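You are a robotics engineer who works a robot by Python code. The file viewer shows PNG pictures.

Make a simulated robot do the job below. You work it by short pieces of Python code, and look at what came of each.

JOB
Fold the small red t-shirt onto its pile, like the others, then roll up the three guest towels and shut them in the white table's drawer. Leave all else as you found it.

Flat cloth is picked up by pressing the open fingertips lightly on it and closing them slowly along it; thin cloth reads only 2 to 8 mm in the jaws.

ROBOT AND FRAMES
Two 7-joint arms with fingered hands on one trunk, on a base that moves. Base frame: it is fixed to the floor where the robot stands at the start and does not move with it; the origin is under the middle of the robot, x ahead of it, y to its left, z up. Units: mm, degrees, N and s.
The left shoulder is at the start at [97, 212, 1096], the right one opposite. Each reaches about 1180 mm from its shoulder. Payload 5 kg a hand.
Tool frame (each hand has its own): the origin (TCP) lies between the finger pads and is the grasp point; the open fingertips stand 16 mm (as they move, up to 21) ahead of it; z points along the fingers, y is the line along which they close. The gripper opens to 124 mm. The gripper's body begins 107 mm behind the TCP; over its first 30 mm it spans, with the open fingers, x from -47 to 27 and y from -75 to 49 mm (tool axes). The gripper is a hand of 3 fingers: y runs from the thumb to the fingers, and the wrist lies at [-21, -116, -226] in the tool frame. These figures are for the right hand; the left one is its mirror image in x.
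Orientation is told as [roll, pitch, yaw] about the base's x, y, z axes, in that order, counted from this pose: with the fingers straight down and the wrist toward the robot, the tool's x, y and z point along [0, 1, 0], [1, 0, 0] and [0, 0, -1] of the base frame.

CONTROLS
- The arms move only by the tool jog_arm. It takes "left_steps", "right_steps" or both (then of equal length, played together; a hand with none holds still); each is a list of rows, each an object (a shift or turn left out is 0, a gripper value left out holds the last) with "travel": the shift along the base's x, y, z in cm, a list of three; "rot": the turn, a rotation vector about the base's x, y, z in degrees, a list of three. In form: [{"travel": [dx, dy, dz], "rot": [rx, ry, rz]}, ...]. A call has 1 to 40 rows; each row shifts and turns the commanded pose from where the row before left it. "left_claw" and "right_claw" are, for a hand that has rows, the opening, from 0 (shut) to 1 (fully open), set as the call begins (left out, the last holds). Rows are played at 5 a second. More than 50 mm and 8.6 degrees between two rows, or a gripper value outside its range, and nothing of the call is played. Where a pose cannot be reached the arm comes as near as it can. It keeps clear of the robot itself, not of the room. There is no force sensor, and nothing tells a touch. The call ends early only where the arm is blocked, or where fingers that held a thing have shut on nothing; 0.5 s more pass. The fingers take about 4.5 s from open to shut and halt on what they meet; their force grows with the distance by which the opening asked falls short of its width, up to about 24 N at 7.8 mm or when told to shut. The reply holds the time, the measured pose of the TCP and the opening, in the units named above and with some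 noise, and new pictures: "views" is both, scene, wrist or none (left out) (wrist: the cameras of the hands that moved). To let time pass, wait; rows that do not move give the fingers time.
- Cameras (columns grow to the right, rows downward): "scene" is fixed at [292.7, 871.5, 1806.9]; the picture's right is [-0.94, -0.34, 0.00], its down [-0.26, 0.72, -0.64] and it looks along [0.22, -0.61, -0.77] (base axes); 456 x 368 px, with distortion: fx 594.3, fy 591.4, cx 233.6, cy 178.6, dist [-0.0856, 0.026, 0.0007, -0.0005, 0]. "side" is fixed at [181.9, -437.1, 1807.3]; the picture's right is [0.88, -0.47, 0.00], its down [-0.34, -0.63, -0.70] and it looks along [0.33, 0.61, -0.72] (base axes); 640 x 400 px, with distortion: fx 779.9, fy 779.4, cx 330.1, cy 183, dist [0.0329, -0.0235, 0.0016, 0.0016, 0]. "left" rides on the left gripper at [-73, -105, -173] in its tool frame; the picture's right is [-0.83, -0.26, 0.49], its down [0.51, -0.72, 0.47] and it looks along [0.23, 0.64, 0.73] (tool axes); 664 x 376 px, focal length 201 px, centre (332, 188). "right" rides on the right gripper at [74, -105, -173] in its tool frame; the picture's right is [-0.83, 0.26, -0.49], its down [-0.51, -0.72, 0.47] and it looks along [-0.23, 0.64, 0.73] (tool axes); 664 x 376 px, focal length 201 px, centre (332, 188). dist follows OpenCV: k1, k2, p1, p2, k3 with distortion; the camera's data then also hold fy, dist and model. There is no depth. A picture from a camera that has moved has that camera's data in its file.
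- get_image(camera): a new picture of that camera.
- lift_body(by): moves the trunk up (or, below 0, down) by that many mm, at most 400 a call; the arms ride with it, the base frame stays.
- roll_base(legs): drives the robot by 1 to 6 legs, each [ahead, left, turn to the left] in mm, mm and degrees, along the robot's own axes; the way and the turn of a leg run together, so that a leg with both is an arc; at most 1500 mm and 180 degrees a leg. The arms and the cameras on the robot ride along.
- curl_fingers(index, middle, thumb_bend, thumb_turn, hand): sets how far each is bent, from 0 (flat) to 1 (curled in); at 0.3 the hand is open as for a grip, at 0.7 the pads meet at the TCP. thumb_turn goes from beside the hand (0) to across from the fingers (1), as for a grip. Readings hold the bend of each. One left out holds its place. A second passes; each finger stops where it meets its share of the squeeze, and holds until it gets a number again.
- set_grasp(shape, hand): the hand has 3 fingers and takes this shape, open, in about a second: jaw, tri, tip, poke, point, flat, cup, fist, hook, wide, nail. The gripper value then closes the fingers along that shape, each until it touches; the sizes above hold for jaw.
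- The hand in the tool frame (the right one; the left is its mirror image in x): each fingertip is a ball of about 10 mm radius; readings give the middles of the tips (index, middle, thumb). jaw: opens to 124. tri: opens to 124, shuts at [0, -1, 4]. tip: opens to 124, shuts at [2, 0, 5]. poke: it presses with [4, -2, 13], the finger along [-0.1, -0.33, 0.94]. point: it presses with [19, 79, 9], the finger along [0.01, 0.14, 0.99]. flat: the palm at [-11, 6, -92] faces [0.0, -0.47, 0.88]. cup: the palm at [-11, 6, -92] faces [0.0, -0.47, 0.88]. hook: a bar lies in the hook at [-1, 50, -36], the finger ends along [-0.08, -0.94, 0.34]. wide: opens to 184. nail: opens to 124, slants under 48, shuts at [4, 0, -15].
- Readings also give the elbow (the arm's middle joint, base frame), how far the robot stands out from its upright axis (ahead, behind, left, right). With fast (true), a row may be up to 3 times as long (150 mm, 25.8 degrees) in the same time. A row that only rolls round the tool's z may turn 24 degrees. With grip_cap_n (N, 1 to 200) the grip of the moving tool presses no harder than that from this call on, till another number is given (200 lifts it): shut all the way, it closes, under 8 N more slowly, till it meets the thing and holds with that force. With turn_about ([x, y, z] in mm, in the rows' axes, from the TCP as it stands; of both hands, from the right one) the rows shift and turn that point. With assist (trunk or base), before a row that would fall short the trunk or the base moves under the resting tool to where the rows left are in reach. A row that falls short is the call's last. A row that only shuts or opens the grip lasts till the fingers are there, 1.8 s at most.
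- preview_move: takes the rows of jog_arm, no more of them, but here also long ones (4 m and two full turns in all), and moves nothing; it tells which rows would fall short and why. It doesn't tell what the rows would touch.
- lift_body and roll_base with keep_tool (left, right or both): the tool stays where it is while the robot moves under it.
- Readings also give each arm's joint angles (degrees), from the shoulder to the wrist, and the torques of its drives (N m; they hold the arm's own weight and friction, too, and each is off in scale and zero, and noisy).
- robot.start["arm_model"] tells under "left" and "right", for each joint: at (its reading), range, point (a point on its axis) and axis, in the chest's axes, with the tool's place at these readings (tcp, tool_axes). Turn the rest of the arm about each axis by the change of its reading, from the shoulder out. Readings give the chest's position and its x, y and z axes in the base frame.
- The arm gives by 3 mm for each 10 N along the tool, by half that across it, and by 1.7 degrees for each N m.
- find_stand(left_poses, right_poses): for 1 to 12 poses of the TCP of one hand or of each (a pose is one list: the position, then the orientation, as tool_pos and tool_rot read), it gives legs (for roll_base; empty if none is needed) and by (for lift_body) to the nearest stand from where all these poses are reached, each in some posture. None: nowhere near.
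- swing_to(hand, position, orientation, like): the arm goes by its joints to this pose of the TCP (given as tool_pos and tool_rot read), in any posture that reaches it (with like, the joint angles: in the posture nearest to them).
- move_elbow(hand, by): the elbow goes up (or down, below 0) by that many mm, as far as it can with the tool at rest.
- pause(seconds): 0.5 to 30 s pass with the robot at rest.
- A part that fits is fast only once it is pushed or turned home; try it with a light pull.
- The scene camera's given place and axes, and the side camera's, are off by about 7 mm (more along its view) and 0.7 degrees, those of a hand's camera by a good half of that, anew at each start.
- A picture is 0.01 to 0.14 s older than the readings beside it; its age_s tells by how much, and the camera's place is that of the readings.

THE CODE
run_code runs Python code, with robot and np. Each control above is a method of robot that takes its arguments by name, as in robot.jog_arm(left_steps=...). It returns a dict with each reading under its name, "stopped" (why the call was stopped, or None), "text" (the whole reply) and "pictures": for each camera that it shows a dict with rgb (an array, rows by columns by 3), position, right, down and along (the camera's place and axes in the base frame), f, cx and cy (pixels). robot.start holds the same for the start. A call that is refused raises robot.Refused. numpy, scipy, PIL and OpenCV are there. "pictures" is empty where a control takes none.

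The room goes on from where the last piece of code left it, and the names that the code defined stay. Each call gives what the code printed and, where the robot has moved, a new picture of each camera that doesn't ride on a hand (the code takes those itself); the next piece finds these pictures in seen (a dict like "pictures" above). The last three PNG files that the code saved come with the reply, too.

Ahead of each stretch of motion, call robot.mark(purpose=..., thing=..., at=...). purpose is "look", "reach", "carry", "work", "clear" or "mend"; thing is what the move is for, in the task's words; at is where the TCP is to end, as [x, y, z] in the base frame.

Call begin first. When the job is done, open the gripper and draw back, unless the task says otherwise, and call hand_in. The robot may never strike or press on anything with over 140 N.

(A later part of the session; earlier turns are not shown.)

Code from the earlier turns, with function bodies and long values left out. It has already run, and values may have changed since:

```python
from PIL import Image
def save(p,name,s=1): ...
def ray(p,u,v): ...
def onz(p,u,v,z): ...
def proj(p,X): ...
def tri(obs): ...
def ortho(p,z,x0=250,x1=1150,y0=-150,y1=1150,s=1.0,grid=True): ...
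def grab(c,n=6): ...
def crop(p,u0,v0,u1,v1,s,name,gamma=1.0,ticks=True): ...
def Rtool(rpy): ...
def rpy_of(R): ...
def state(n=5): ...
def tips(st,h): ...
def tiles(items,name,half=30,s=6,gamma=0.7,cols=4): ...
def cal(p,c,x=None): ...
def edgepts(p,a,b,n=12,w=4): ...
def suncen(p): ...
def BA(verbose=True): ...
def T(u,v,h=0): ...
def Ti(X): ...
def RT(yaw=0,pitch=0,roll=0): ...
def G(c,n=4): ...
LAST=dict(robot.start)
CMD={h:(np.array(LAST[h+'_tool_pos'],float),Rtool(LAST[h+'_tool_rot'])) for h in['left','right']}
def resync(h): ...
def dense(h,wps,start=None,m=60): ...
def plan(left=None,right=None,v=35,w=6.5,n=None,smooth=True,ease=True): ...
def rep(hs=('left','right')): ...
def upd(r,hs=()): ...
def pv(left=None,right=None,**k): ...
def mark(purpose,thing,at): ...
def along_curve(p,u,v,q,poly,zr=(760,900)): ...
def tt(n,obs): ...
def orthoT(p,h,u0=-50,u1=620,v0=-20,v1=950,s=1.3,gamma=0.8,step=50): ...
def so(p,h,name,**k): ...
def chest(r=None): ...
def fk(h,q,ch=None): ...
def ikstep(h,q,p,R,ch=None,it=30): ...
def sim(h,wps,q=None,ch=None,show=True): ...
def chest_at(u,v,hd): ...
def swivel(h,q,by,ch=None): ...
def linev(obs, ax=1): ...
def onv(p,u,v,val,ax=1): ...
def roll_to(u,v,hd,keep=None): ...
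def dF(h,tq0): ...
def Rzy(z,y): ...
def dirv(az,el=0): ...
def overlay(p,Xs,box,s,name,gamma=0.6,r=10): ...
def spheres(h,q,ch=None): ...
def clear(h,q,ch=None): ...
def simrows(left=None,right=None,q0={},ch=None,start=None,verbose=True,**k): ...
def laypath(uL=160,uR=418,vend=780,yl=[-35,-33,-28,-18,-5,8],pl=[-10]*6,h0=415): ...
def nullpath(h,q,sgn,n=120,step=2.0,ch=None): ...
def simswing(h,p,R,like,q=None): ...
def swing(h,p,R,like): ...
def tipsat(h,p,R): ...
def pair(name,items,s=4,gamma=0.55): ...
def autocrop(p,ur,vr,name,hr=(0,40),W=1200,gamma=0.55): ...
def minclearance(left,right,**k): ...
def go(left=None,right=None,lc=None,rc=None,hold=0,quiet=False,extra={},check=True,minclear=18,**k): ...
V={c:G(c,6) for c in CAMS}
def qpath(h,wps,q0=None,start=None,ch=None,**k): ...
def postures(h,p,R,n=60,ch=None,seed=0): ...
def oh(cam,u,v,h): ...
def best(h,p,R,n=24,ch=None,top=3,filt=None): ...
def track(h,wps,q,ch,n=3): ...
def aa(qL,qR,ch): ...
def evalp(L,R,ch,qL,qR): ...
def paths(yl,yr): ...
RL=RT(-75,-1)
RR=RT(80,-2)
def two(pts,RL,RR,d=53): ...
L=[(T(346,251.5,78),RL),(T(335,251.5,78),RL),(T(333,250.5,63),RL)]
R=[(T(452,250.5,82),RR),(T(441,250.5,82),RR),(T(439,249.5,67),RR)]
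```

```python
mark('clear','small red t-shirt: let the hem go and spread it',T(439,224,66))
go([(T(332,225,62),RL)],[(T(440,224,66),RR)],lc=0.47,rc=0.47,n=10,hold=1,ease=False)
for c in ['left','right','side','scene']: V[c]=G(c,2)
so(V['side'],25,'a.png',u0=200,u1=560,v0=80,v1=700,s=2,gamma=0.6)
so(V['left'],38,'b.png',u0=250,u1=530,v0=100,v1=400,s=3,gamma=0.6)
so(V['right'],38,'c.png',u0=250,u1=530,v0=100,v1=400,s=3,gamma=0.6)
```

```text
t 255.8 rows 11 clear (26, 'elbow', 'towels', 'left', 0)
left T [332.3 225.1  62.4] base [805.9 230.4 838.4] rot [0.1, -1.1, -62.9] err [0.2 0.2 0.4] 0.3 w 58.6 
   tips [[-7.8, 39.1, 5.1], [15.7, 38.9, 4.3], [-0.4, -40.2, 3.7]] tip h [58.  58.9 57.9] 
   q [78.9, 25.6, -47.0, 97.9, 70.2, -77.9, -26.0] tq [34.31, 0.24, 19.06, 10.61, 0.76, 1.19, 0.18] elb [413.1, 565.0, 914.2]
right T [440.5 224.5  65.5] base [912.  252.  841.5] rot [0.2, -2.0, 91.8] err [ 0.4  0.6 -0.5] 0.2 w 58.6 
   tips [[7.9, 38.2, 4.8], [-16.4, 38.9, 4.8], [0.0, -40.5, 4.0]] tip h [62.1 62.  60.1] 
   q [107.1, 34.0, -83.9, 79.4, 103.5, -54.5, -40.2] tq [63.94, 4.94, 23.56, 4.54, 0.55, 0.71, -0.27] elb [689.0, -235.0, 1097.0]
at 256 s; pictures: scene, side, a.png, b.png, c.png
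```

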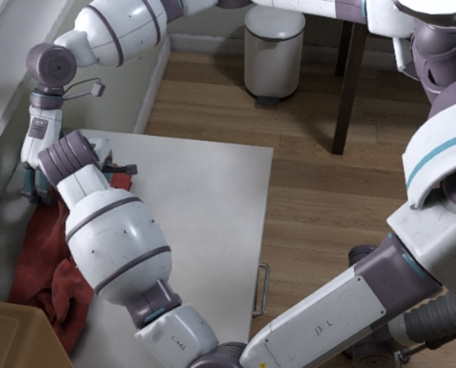

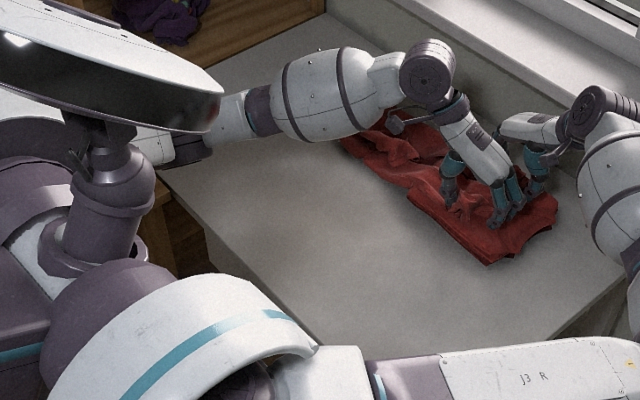

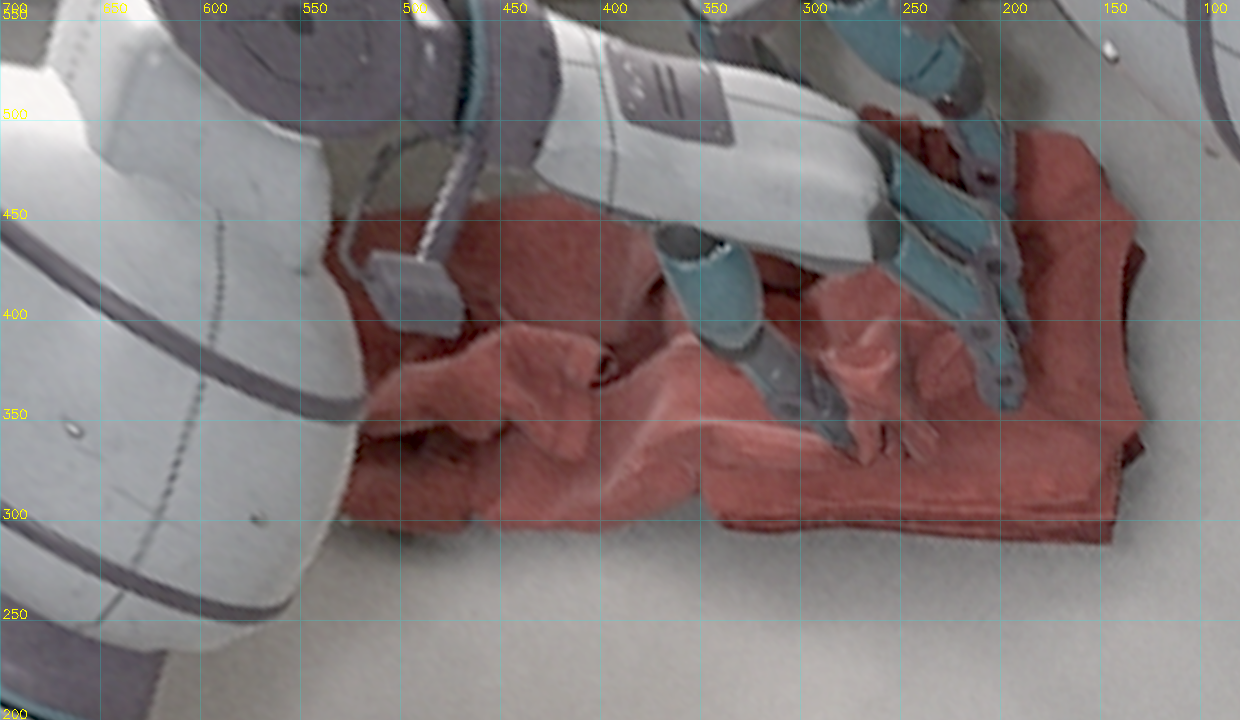

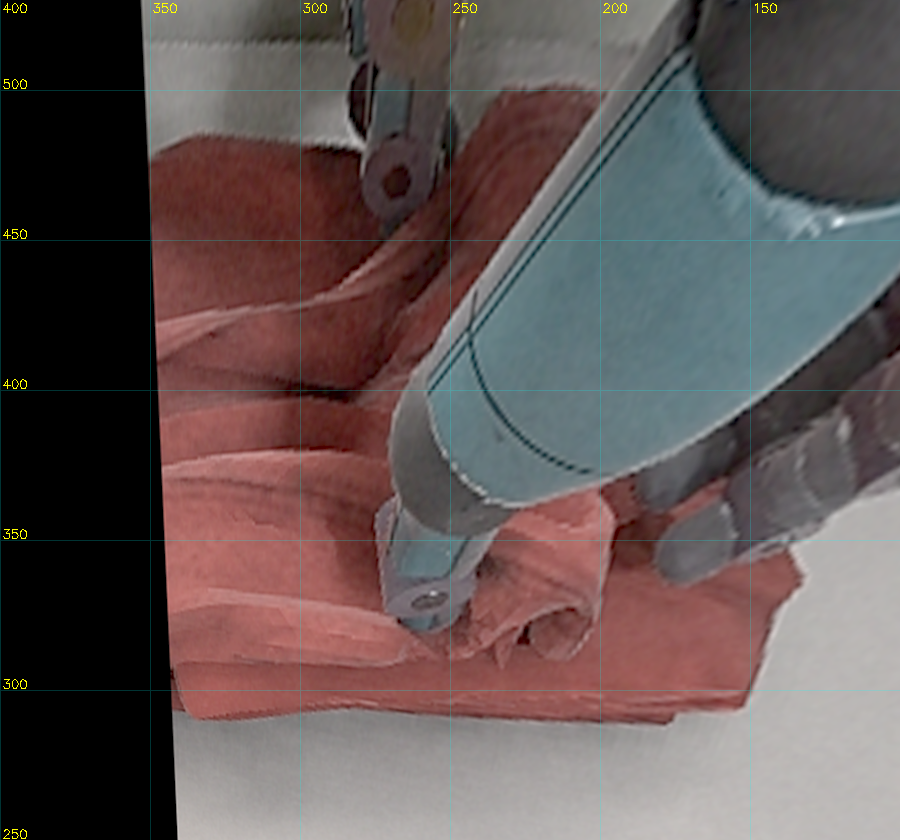

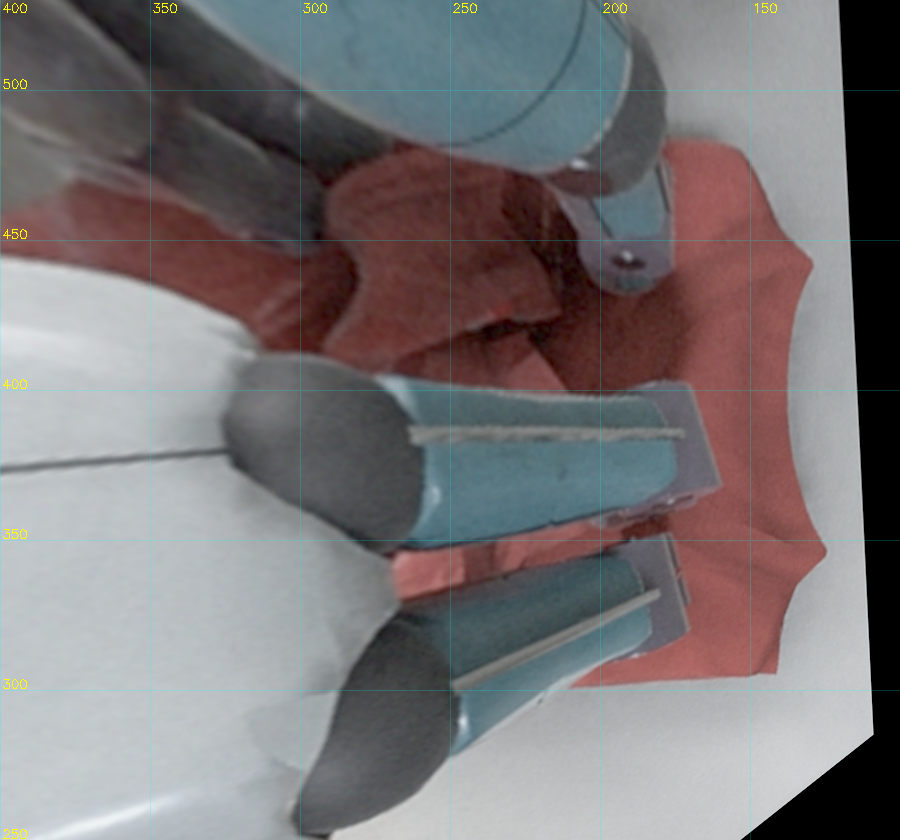

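```python
mark('clear','small red t-shirt: hands off the hem',T(440,250,140))
go([(T(330,228,100),RL),(T(315,300,150),RL)],[(T(440,226,104),RR),(T(440,235,140),RR)],v=28)
for c in ['left','right','side','scene']: V[c]=G(c,3)
autocrop(V['side'],(280,500),(120,450),'a.png',hr=(20,70))
so(V['left'],45,'b.png',u0=250,u1=530,v0=100,v1=450,s=3,gamma=0.6)
so(V['right'],45,'c.png',u0=250,u1=530,v0=100,v1=450,s=3,gamma=0.6)
```

```text
t 257.8 rows 7 clear (36, 'elbow', 'towels', 'left', 0)
left T [315.4 300.4 150.3] base [774.  300.6 926.3] rot [0.1, -1.2, -62.9] err [0.4 0.5 0.3] 0.3 w 58.6 
   tips [[-7.7, 38.4, 5.2], [15.7, 38.9, 4.3], [-0.4, -40.2, 3.7]] tip h [145.9 146.8 145.8] 
   q [82.3, 32.8, -41.6, 103.9, 78.4, -84.0, -24.6] tq [33.65, 2.85, 19.46, 7.51, 0.78, 1.03, 0.14] elb [394.1, 618.0, 954.1]
right T [440.3 235.9 139.6] base [909.4 263.1 915.6] rot [0.1, -2.0, 91.8] err [ 0.1  0.9 -0.4] 0.1 w 58.3 
   tips [[7.9, 38.2, 4.8], [-16.4, 38.9, 4.8], [0.0, -40.5, 4.0]] tip h [136.1 136.1 134.2] 
   q [111.9, 33.8, -82.5, 81.3, 104.1, -58.3, -35.9] tq [64.5, 3.91, 23.86, 3.99, 0.65, 0.85, -0.22] elb [694.8, -232.0, 1130.9]
at 258 s; pictures: scene, side, a.png, b.png, c.png
```

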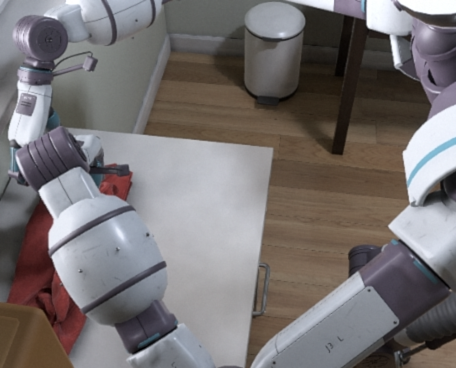

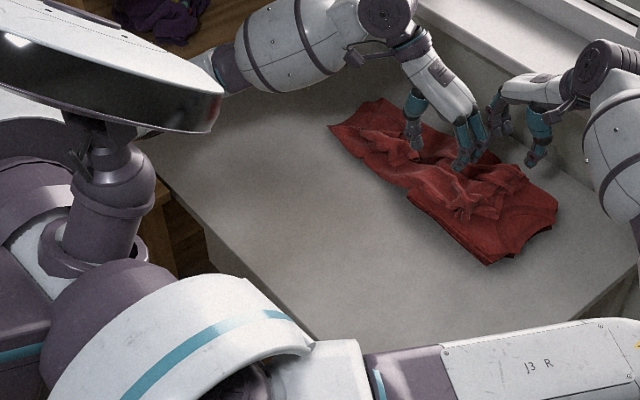

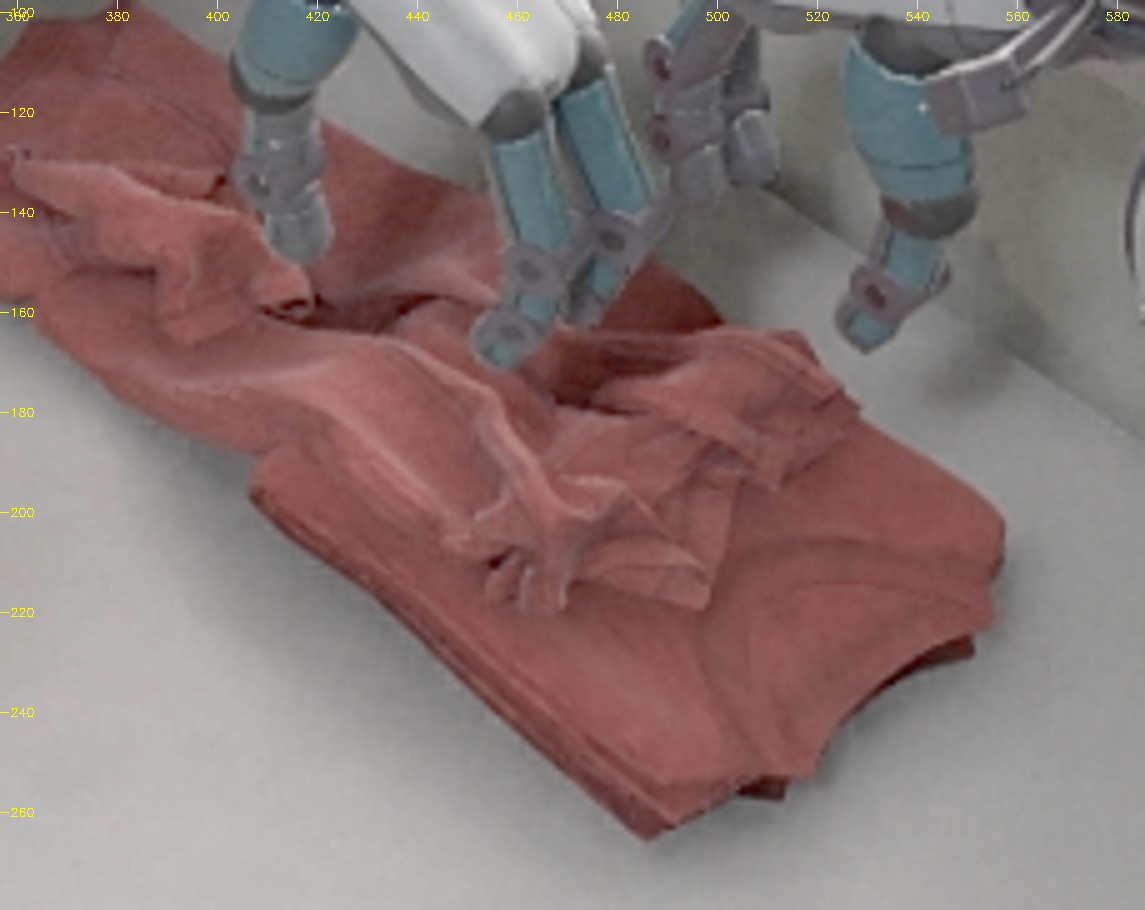

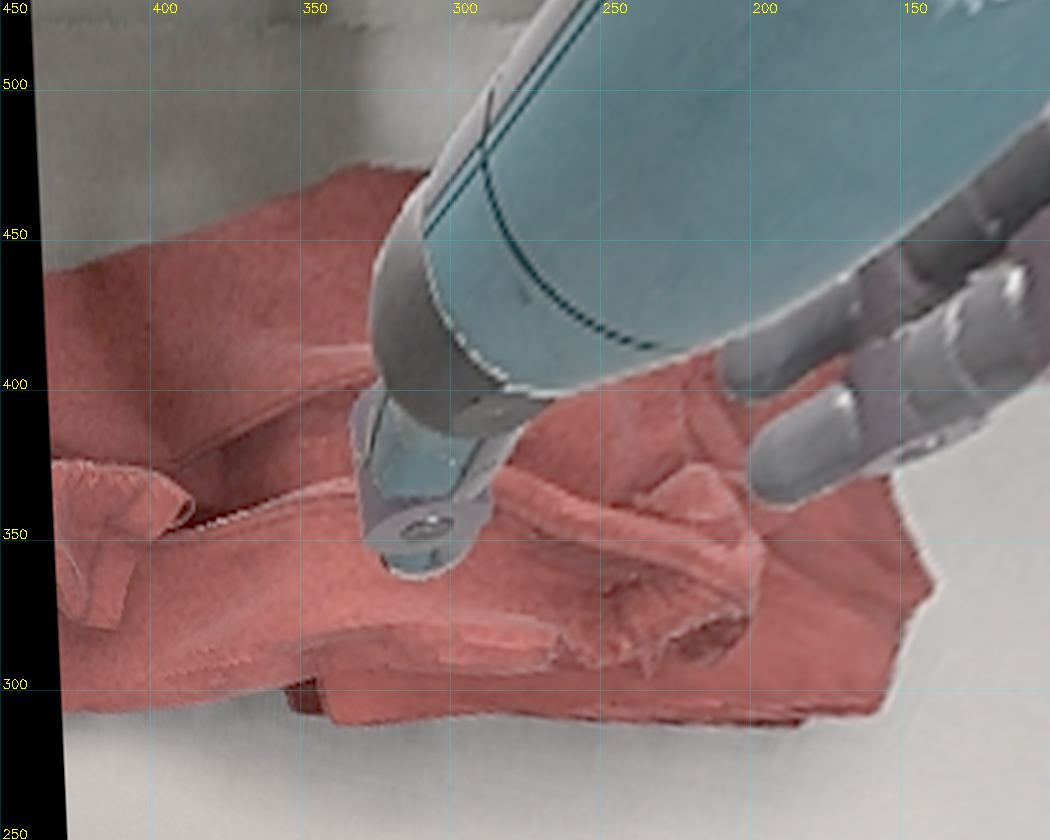

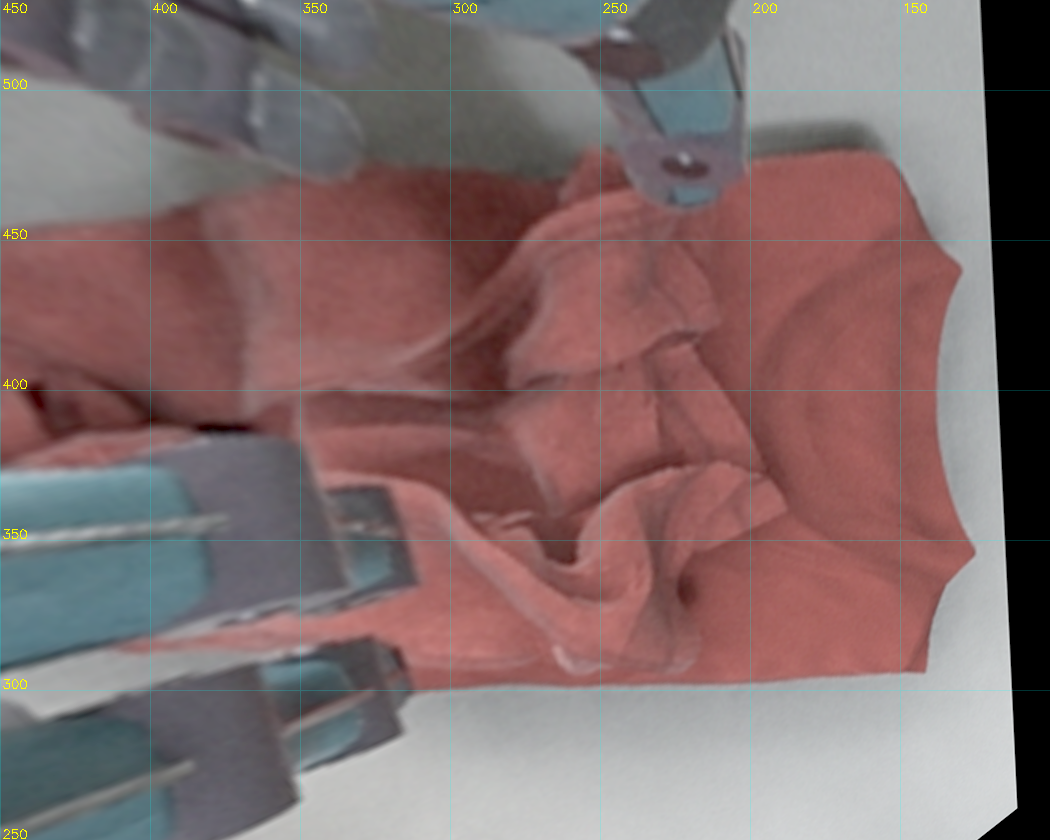

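```python
def tcp_for(h,R,idx,X): return np.array(X,float)-R@np.mean(np.array(LAST[h+'_fingertips'])[idx],0)
def ferr(h): return float(LAST[h+'_tool_pos'][2]-CMD[h][0][2])
RLs=RT(-78,10);RRs=RT(80,-12)
pL=lambda u,v,h:(tcp_for('left',RLs,[0,1],T(u,v,h)),RLs)
pR=lambda u,v,h:(tcp_for('right',RRs,[2],T(u,v,h)),RRs)
L=[pL(346,234,95),pL(347,231,56)];R=[pR(447,230,97),pR(447,234,57)]
print(Ti(L[-1][0]),Ti(R[-1][0]))
q,st=simrows(L,R,v=24)
simrows([pL(347,188,50)],[pR(447,190,50)],q0=q,start=st)
mark('work','small red t-shirt: smooth the hem flat',R[-1][0])
go(L,R,v=24,hold=1)
print(ferr('left'),ferr('right'))
```

```text
[335.34519597 266.5926046   67.38933889] [453.73465476 272.19412512  69.33301388]
left 6 rows err 0.1 clear (60, 'elbow', 'towels', 0) q [ 85.  26. -51.  95.  71. -87. -28.] elb [ 39. 639. 173.] wr [341. 344. 310.]
right 6 rows err 0.2 clear (37, 'wrist', 'sill', 5) q [103.  32. -79.  77. 108. -49. -46.] elb [ 122. -190.  290.] wr [447. 111. 266.]
  arm-arm (26, 'hand', 'hand', 5)
left 2 rows err 0.0 clear (72, 'elbow', 'towels', 0) q [ 85.  23. -53.  94.  69. -86. -25.] elb [ 52. 609. 169.] wr [341. 301. 304.]
right 2 rows err 0.0 clear (33, 'wrist', 'sill', 1) q [101.  35. -78.  78. 109. -50. -49.] elb [ 107. -216.  286.] wr [447.  67. 259.]
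  arm-arm (26, 'hand', 'hand', 0)
t 259.7 rows 7 clear (37, 'wrist', 'sill', 'right', 5)
left T [334.8 266.1  69.4] base [800.  271.  845.4] rot [0.1, 9.5, -66.1] err [-0.4 -0.6  2. ] 0.5 w 58.3 
   tips [[-9.2, 37.7, 4.9], [15.7, 38.9, 4.3], [-0.4, -40.2, 3.7]] tip h [58.3 58.8 72.4] 
   q [84.3, 26.4, -50.8, 95.3, 70.9, -86.4, -27.6] tq [32.88, 1.01, 17.98, 9.35, 0.81, 0.43, 0.09] elb [433.0, 575.0, 949.1]
right T [453.9 272.9  74.6] base [915.2 302.1 850.6] rot [-0.1, -11.5, 92.0] err [0.1 0.7 5.3] 0.5 w 57.4 
   tips [[7.9, 38.2, 4.8], [-16.4, 38.9, 4.8], [-0.4, -39.2, 4.7]] tip h [77.5 77.7 62.2] 
   q [103.4, 31.4, -79.3, 76.8, 107.6, -49.3, -45.3] tq [54.05, 5.45, 15.75, 4.18, 0.01, 0.18, -0.31] elb [686.9, -215.9, 1071.0]
2.0106611063650917 5.2669861189455105
at 260 s; pictures: scene, side
```

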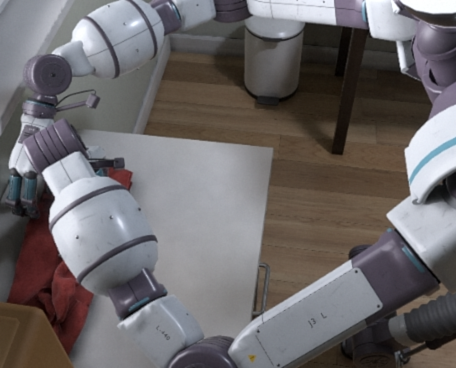

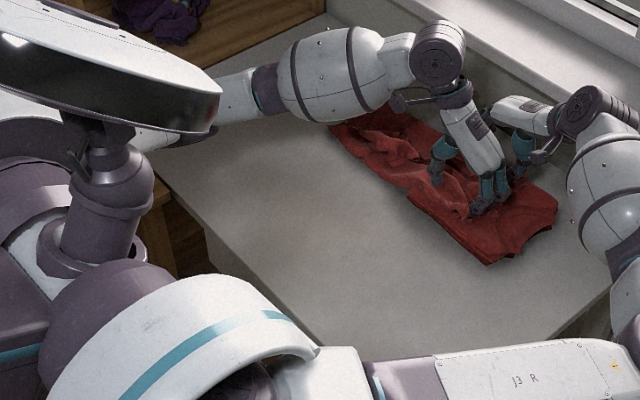

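```python
go([pL(346,210,53.5)],[pR(447,212,57)],n=4,hold=0,quiet=True)
print(ferr('left'),ferr('right'))
for c in ['left','right','side']: V[c]=G(c,2)
autocrop(V['side'],(280,500),(120,450),'a.png',hr=(20,70))
so(V['left'],45,'b.png',u0=250,u1=530,v0=100,v1=450,s=3,gamma=0.6)
so(V['right'],45,'c.png',u0=250,u1=530,v0=100,v1=450,s=3,gamma=0.6)
```

```text
3.119159131500396 4.85256799649494
at 261 s; pictures: scene, side, a.png, b.png, c.png
```

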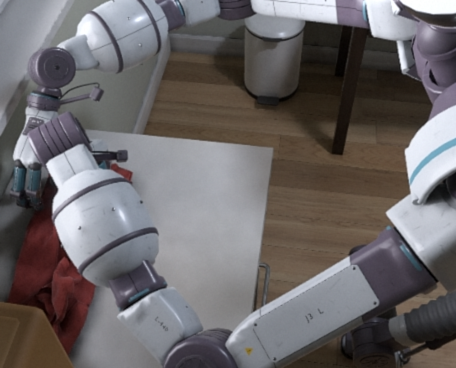

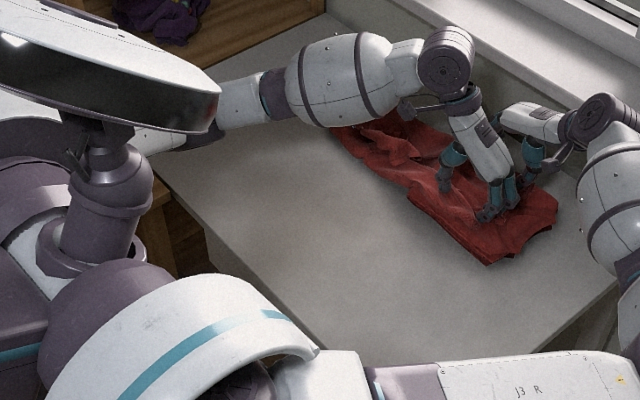

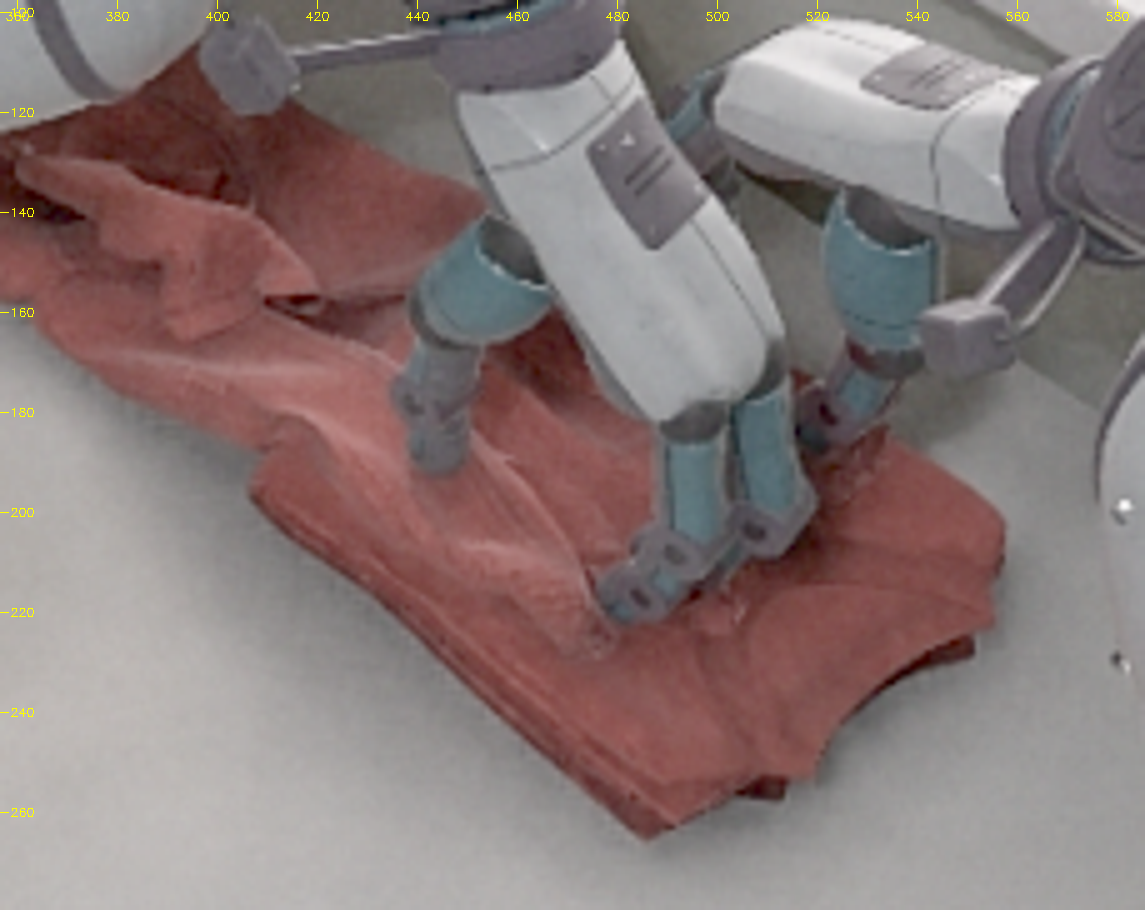

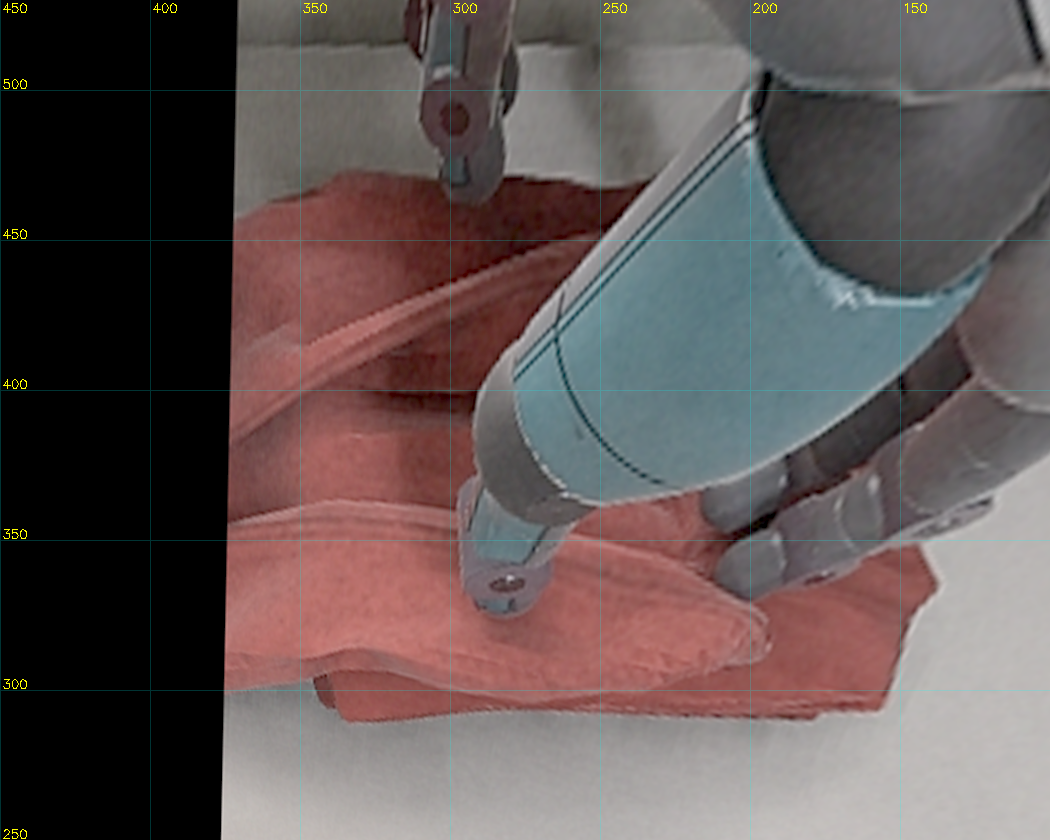

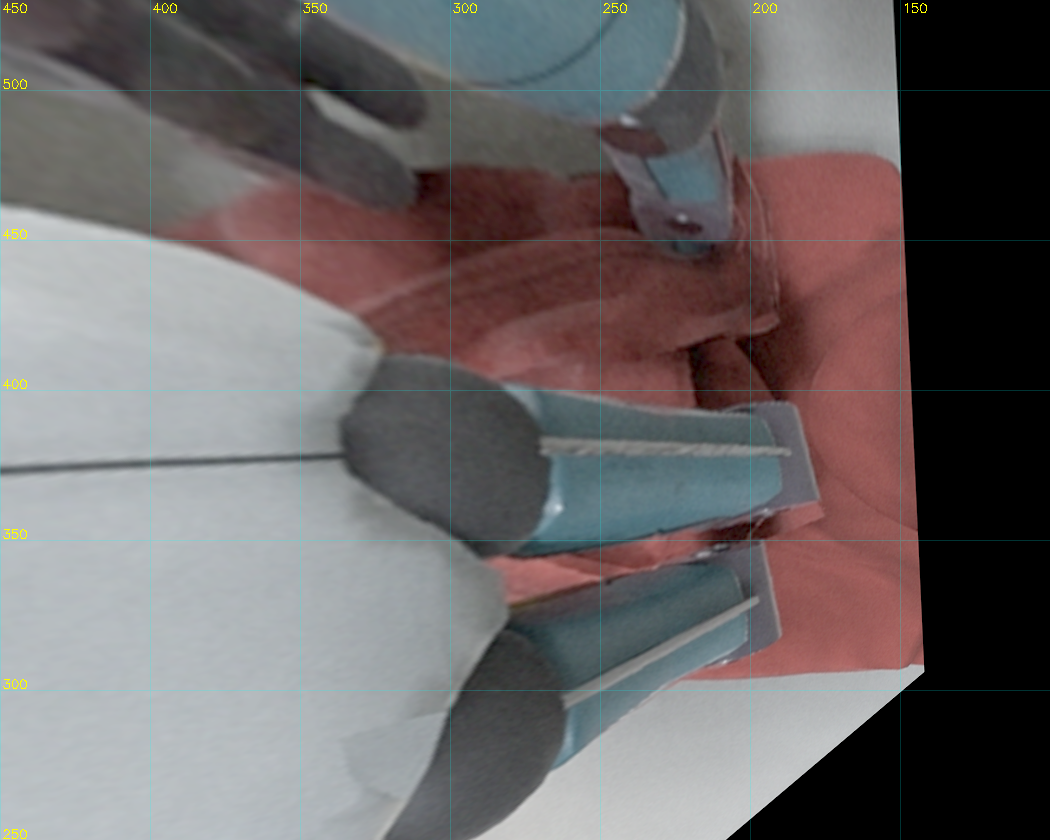

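```python
go([pL(346,205,54.5)],[pR(447,198,59)],n=3,quiet=True)
print(ferr('left'),ferr('right'))
RL=RT(-80,-1);RR=RT(82,-2)
L=[pL(345,210,95),(T(322,400,140),RT(-79,3)),(T(312,520,120),RL)]
R=[pR(447,203,98),(T(445,390,140),RT(81,-6)),(T(432,520,120),RR)]
simrows(L,R)
mark('reach','small red t-shirt (shoulders)',T(432,520,120))
go(L,R,lc=0.27,rc=0.27)
for c in ['left','right','side','scene']: V[c]=G(c,3)
autocrop(V['side'],(280,500),(120,450),'a.png',hr=(20,70))
so(V['left'],8,'b.png',u0=230,u1=530,v0=330,v1=680,s=3,gamma=0.6)
so(V['right'],8,'c.png',u0=230,u1=530,v0=330,v1=680,s=3,gamma=0.6)
```

```text
2.780120377431899 3.2525679964949177
left 11 rows err 0.2 clear (68, 'elbow', 'post', 9) q [ 76.  48. -33.  96.  93. -87. -50.] elb [-81. 788. 201.] wr [312. 642. 344.]
right 11 rows err 0.1 clear (39, 'hand', 'sill', 0) q [113.   4. -87.  60. 100. -53. -29.] elb [178.  35. 356.] wr [436. 395. 341.]
  arm-arm (27, 'hand', 'hand', 0)
t 265.6 rows 11 clear (39, 'hand', 'sill', 'right', 0)
left T [311.7 519.9 120.8] base [725.3 514.7 896.8] rot [0.2, -1.1, -68.4] err [-0.3 -0.2  0.8] 0.3 w 34.4 
   tips [[-8.1, 26.2, 5.3], [15.5, 26.6, 4.6], [-0.3, -28.1, 2.9]] tip h [116.  116.8 117.4] 
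   q [75.5, 48.0, -32.4, 96.0, 92.5, -87.6, -50.4] tq [30.56, 11.32, 20.91, 8.38, 1.1, 0.63, 0.17] elb [285.9, 696.0, 975.9]
right T [432.1 520.7 119.3] base [843.  540.2 895.3] rot [0.1, -1.9, 93.6] err [-0.   0.7 -0.7] 0.3 w 33.5 
   tips [[8.0, 26.0, 4.5], [-16.3, 25.5, 4.4], [-0.4, -28.0, 4.2]] tip h [115.7 115.7 114.2] 
   q [113.4, 4.2, -86.9, 60.2, 100.2, -53.3, -28.7] tq [68.85, 0.65, 20.87, 4.08, 0.5, 1.04, -0.27] elb [694.9, 13.1, 1131.9]
at 266 s; pictures: scene, side, a.png, b.png, c.png
```

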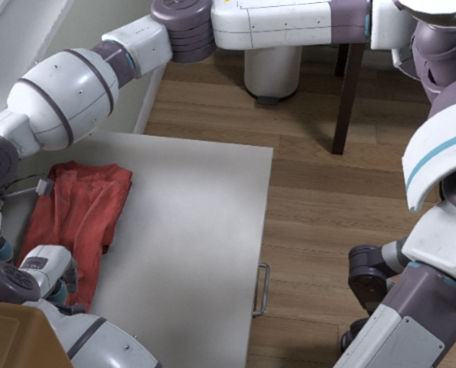

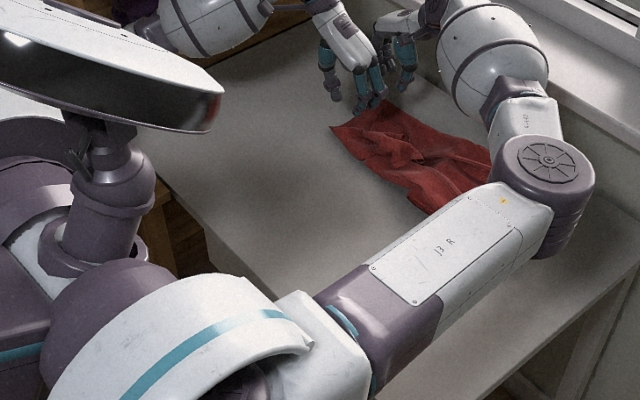

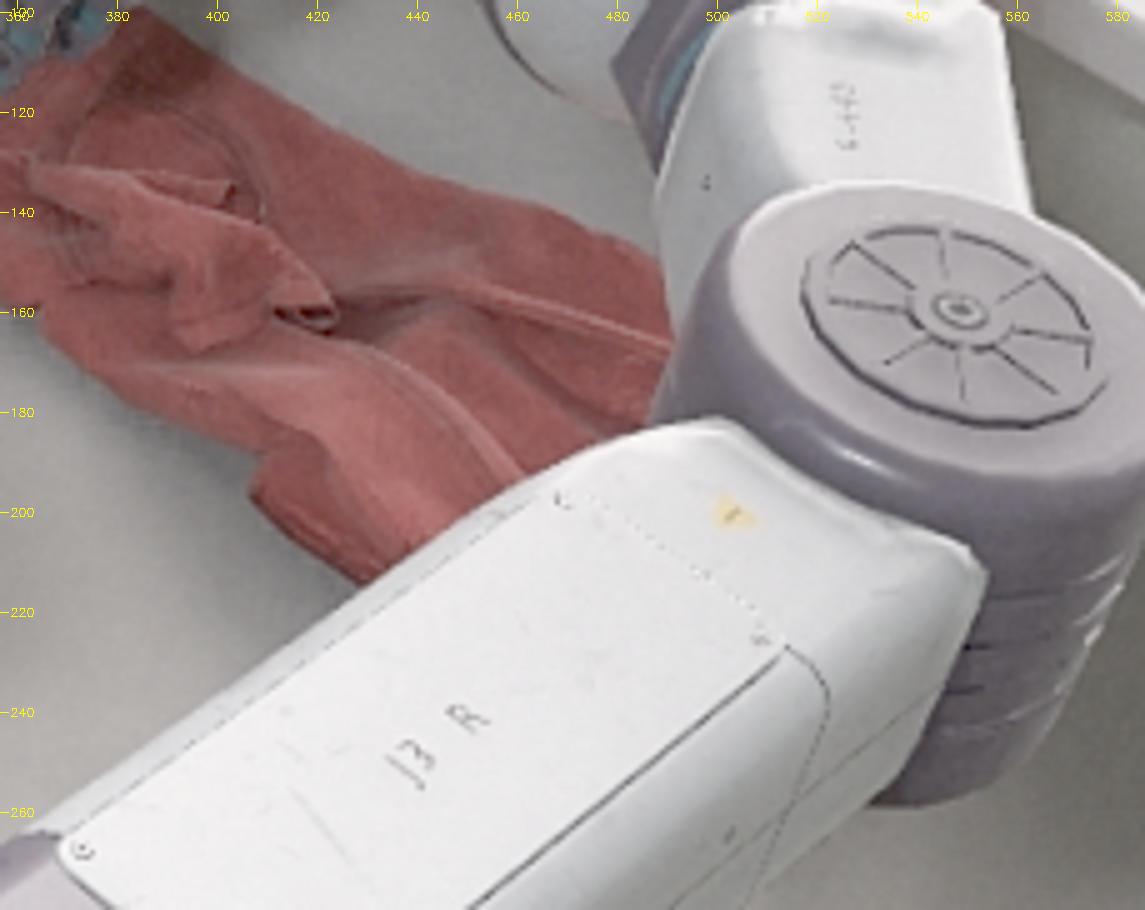

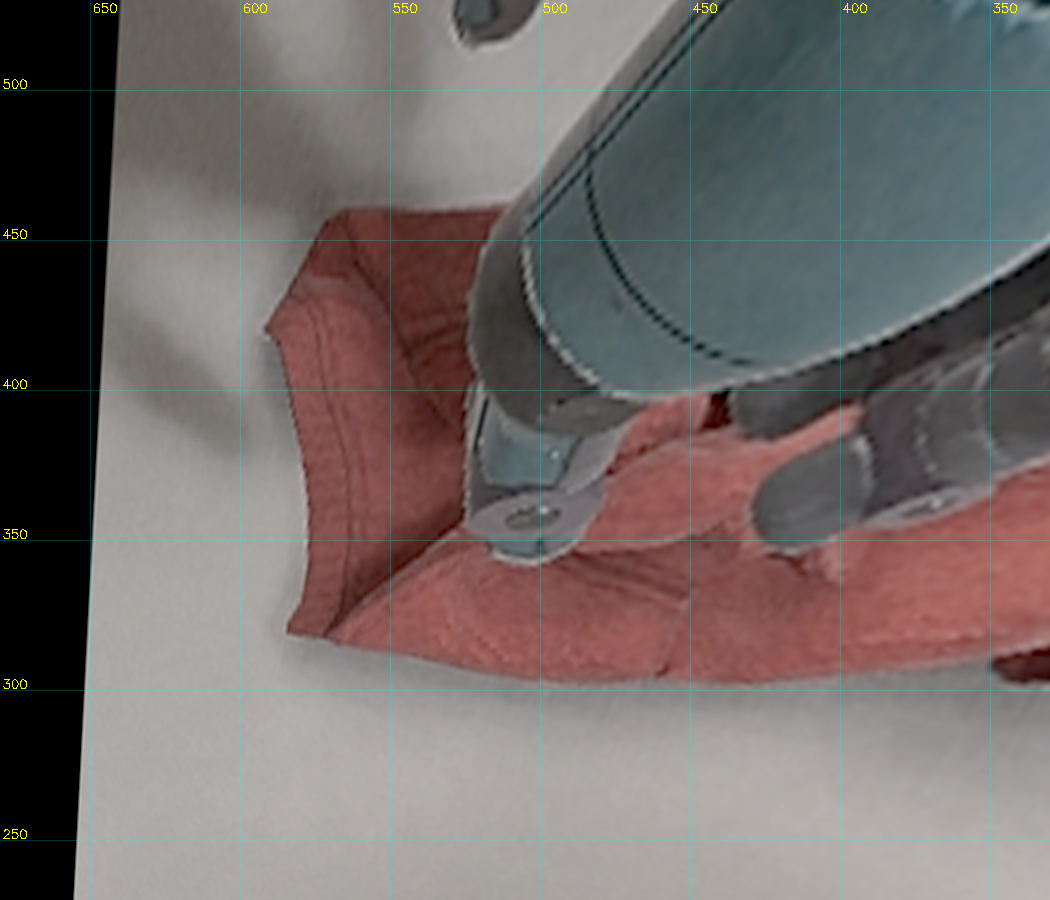

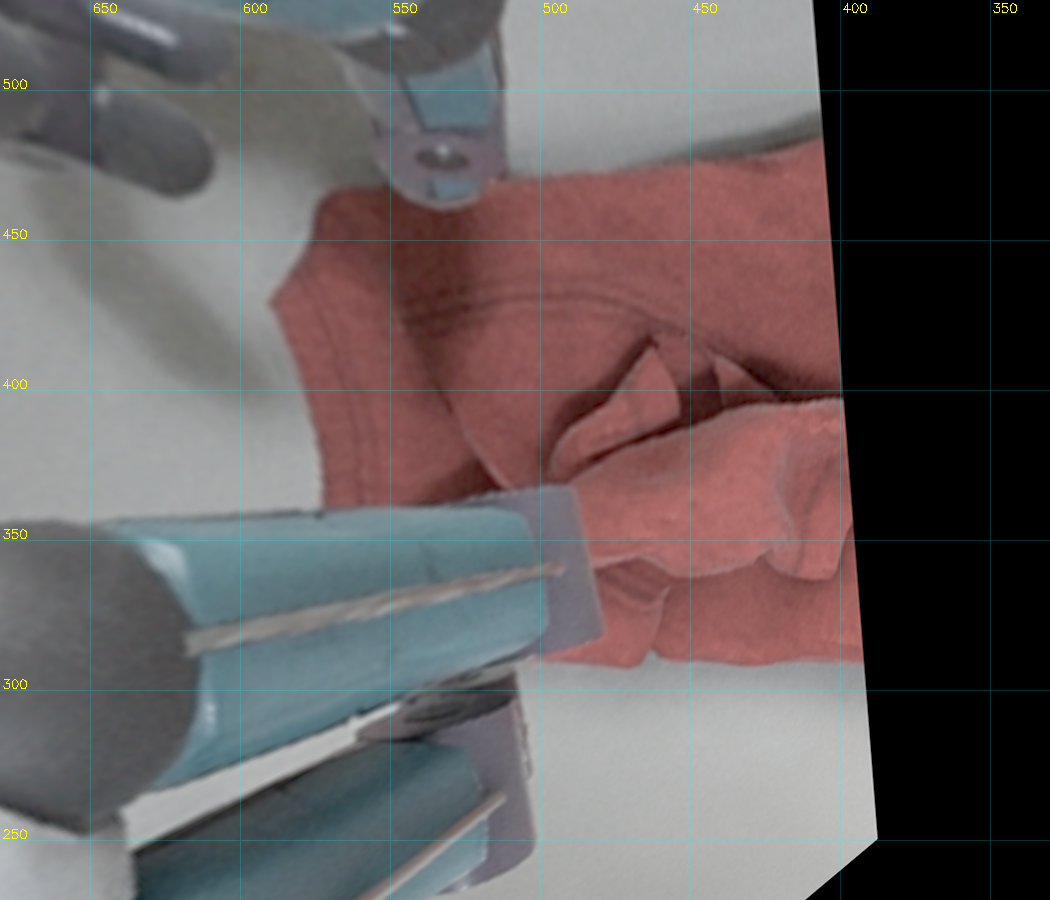

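```python
RL=RT(-80,-5);RR=RT(82,2)
L=[(T(328,540,55),RL),(T(331,543,20.3),RL)];R=[(T(437,541,55),RR),(T(438,543,21.5),RR)]
simrows(L,R,v=26)
mark('reach','small red t-shirt (shoulders)',R[-1][0])
go(L,R,v=26,hold=1)
print(ferr('left'),ferr('right'))
for c in ['left','right']: V[c]=G(c,2)
pair('a.png',[(V['left'],(240,120,440,320)),(V['right'],(230,120,430,320))],s=4)
```

```text
left 6 rows err 0.1 clear (40, 'elbow', 'towels', 5) q [ 69.  46. -32.  87.  93. -82. -62.] elb [-98. 776. 165.] wr [329. 680. 235.]
right 6 rows err 0.1 clear (31, 'wrist', 'sill', 5) q [108.  -3. -89.  48.  99. -52. -35.] elb [164.  95. 313.] wr [444. 433. 251.]
  arm-arm (26, 'hand', 'hand', 4)
t 268.2 rows 7 clear (31, 'wrist', 'sill', 'right', 5)
left T [330.5 542.5  21.5] base [739.1 540.7 797.5] rot [0.2, -4.9, -68.1] err [-0.3 -0.6  1.2] 0.2 w 31.3 
   tips [[-8.1, 26.2, 5.3], [16.5, 25.8, 5.0], [-0.5, -27.2, 3.5]] tip h [18.4 18.8 15.7] 
   q [69.5, 46.4, -32.5, 87.1, 93.0, -81.5, -62.1] tq [28.86, 13.32, 18.52, 9.52, 1.05, 0.34, 0.11] elb [271.0, 682.0, 943.0]
right T [438.3 543.7  23.2] base [844.3 564.  799.2] rot [-0.2, 2.0, 93.7] err [0.1 0.8 1.7] 0.2 w 31.3 
   tips [[8.0, 26.0, 4.5], [-16.3, 26.0, 4.6], [-0.4, -28.0, 4.2]] tip h [17.8 17.8 20. ] 
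   q [108.3, -3.2, -89.7, 48.0, 99.1, -52.1, -34.5] tq [63.48, -1.95, 16.32, 3.6, 0.26, 0.52, -0.34] elb [668.0, 69.9, 1090.9]
1.2000000000000455 1.7000000000000455
at 268 s; pictures: scene, side, a.png
```

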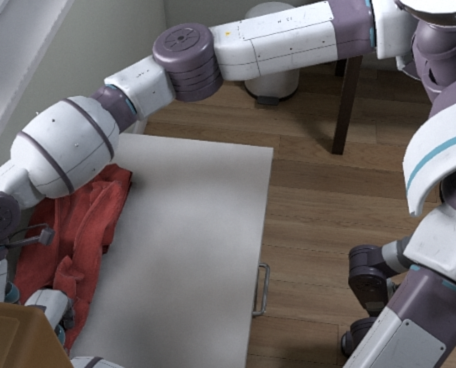

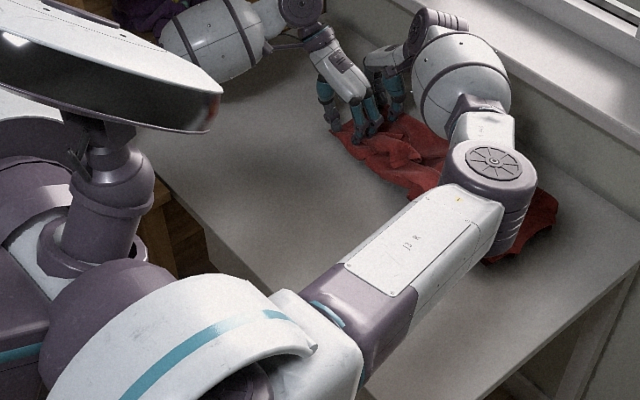

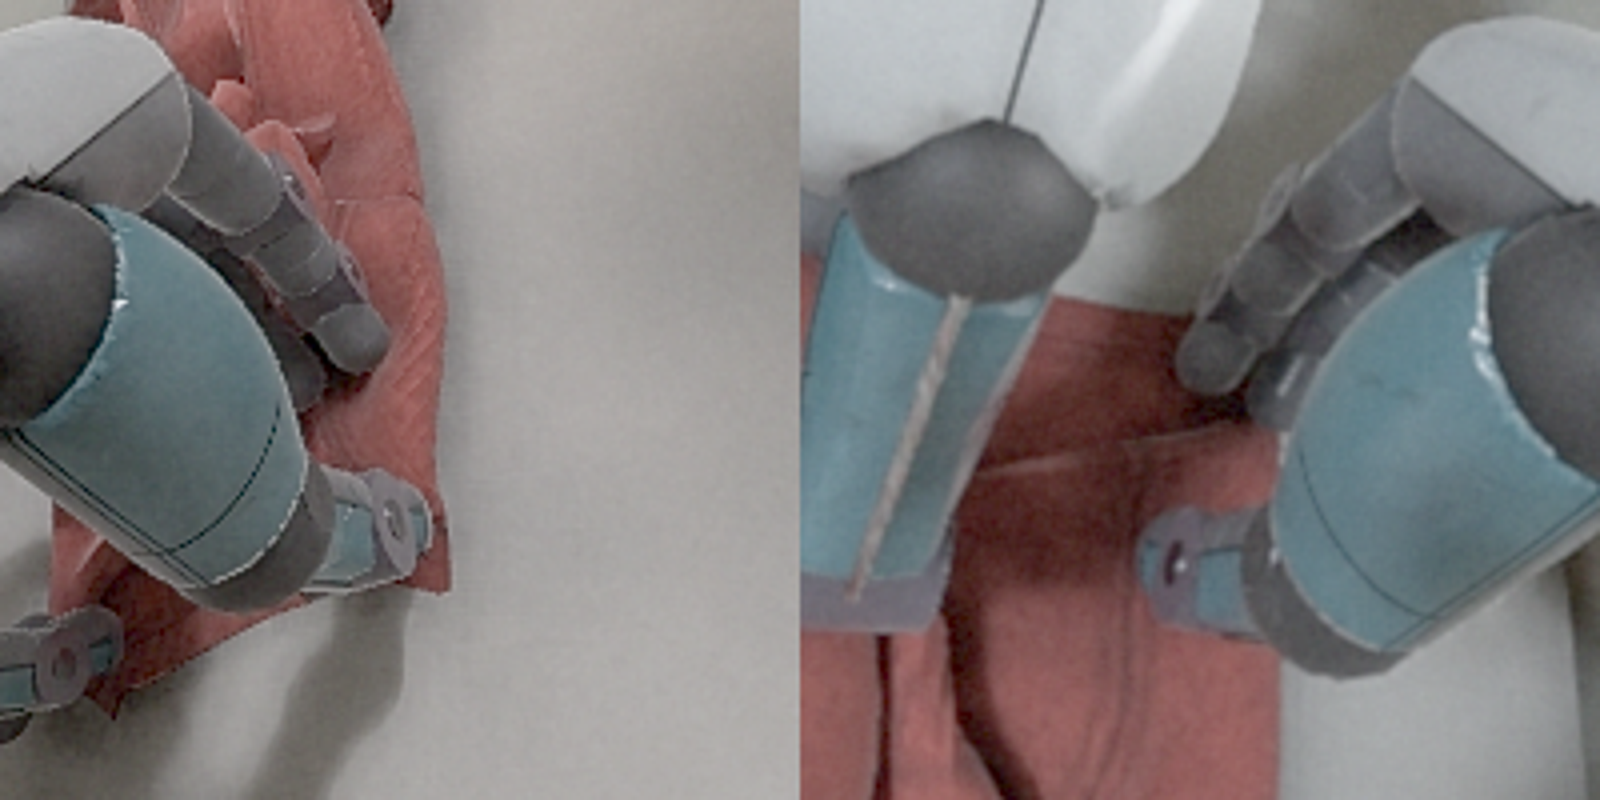

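```python
mark('work','small red t-shirt: pinch shoulders',T(437,531,21))
go([(T(332,531,19.6),RL)],[(T(437,531,21.2),RR)],lc=0,rc=0,n=6,hold=2,ease=False)
for c in ['left','right','side']: V[c]=G(c,2)
pair('a.png',[(V['left'],(240,120,440,320)),(V['right'],(230,120,430,320))],s=4)
autocrop(V['side'],(280,500),(380,620),'b.png',hr=(0,70))
```

```text
t 270.4 rows 8 clear (31, 'wrist', 'sill', 'right', 0)
left T [332.1 531.4  20.1] base [742.9 530.1 796.1] rot [0.2, -4.9, -68.1] err [0.  0.4 0.5] 0.2 w 0.0 
   tips [[-15.7, 0.4, 3.8], [15.6, 4.2, 4.4], [0.8, -8.8, 4.6]] tip h [16.3 16.1 14.8] 
   q [69.7, 45.7, -32.9, 87.6, 92.3, -81.1, -61.2] tq [28.93, 12.4, 18.63, 9.6, 1.23, 0.49, 0.15] elb [274.8, 679.0, 940.1]
right T [437.2 531.5  23.3] base [845.7 551.8 799.3] rot [-0.2, 2.1, 93.6] err [0.  0.5 2.1] 0.3 w 0.0 
   tips [[10.7, 3.7, 5.1], [-14.9, 4.0, 3.7], [-0.1, -10.6, 3.9]] tip h [18.  19.5 19.8] 
   q [108.4, -1.5, -89.7, 50.4, 98.5, -52.1, -33.6] tq [63.78, -2.21, 17.26, 3.69, 0.27, 0.63, -0.37] elb [672.8, 56.0, 1091.0]
at 272 s; pictures: scene, side, a.png, b.png
```

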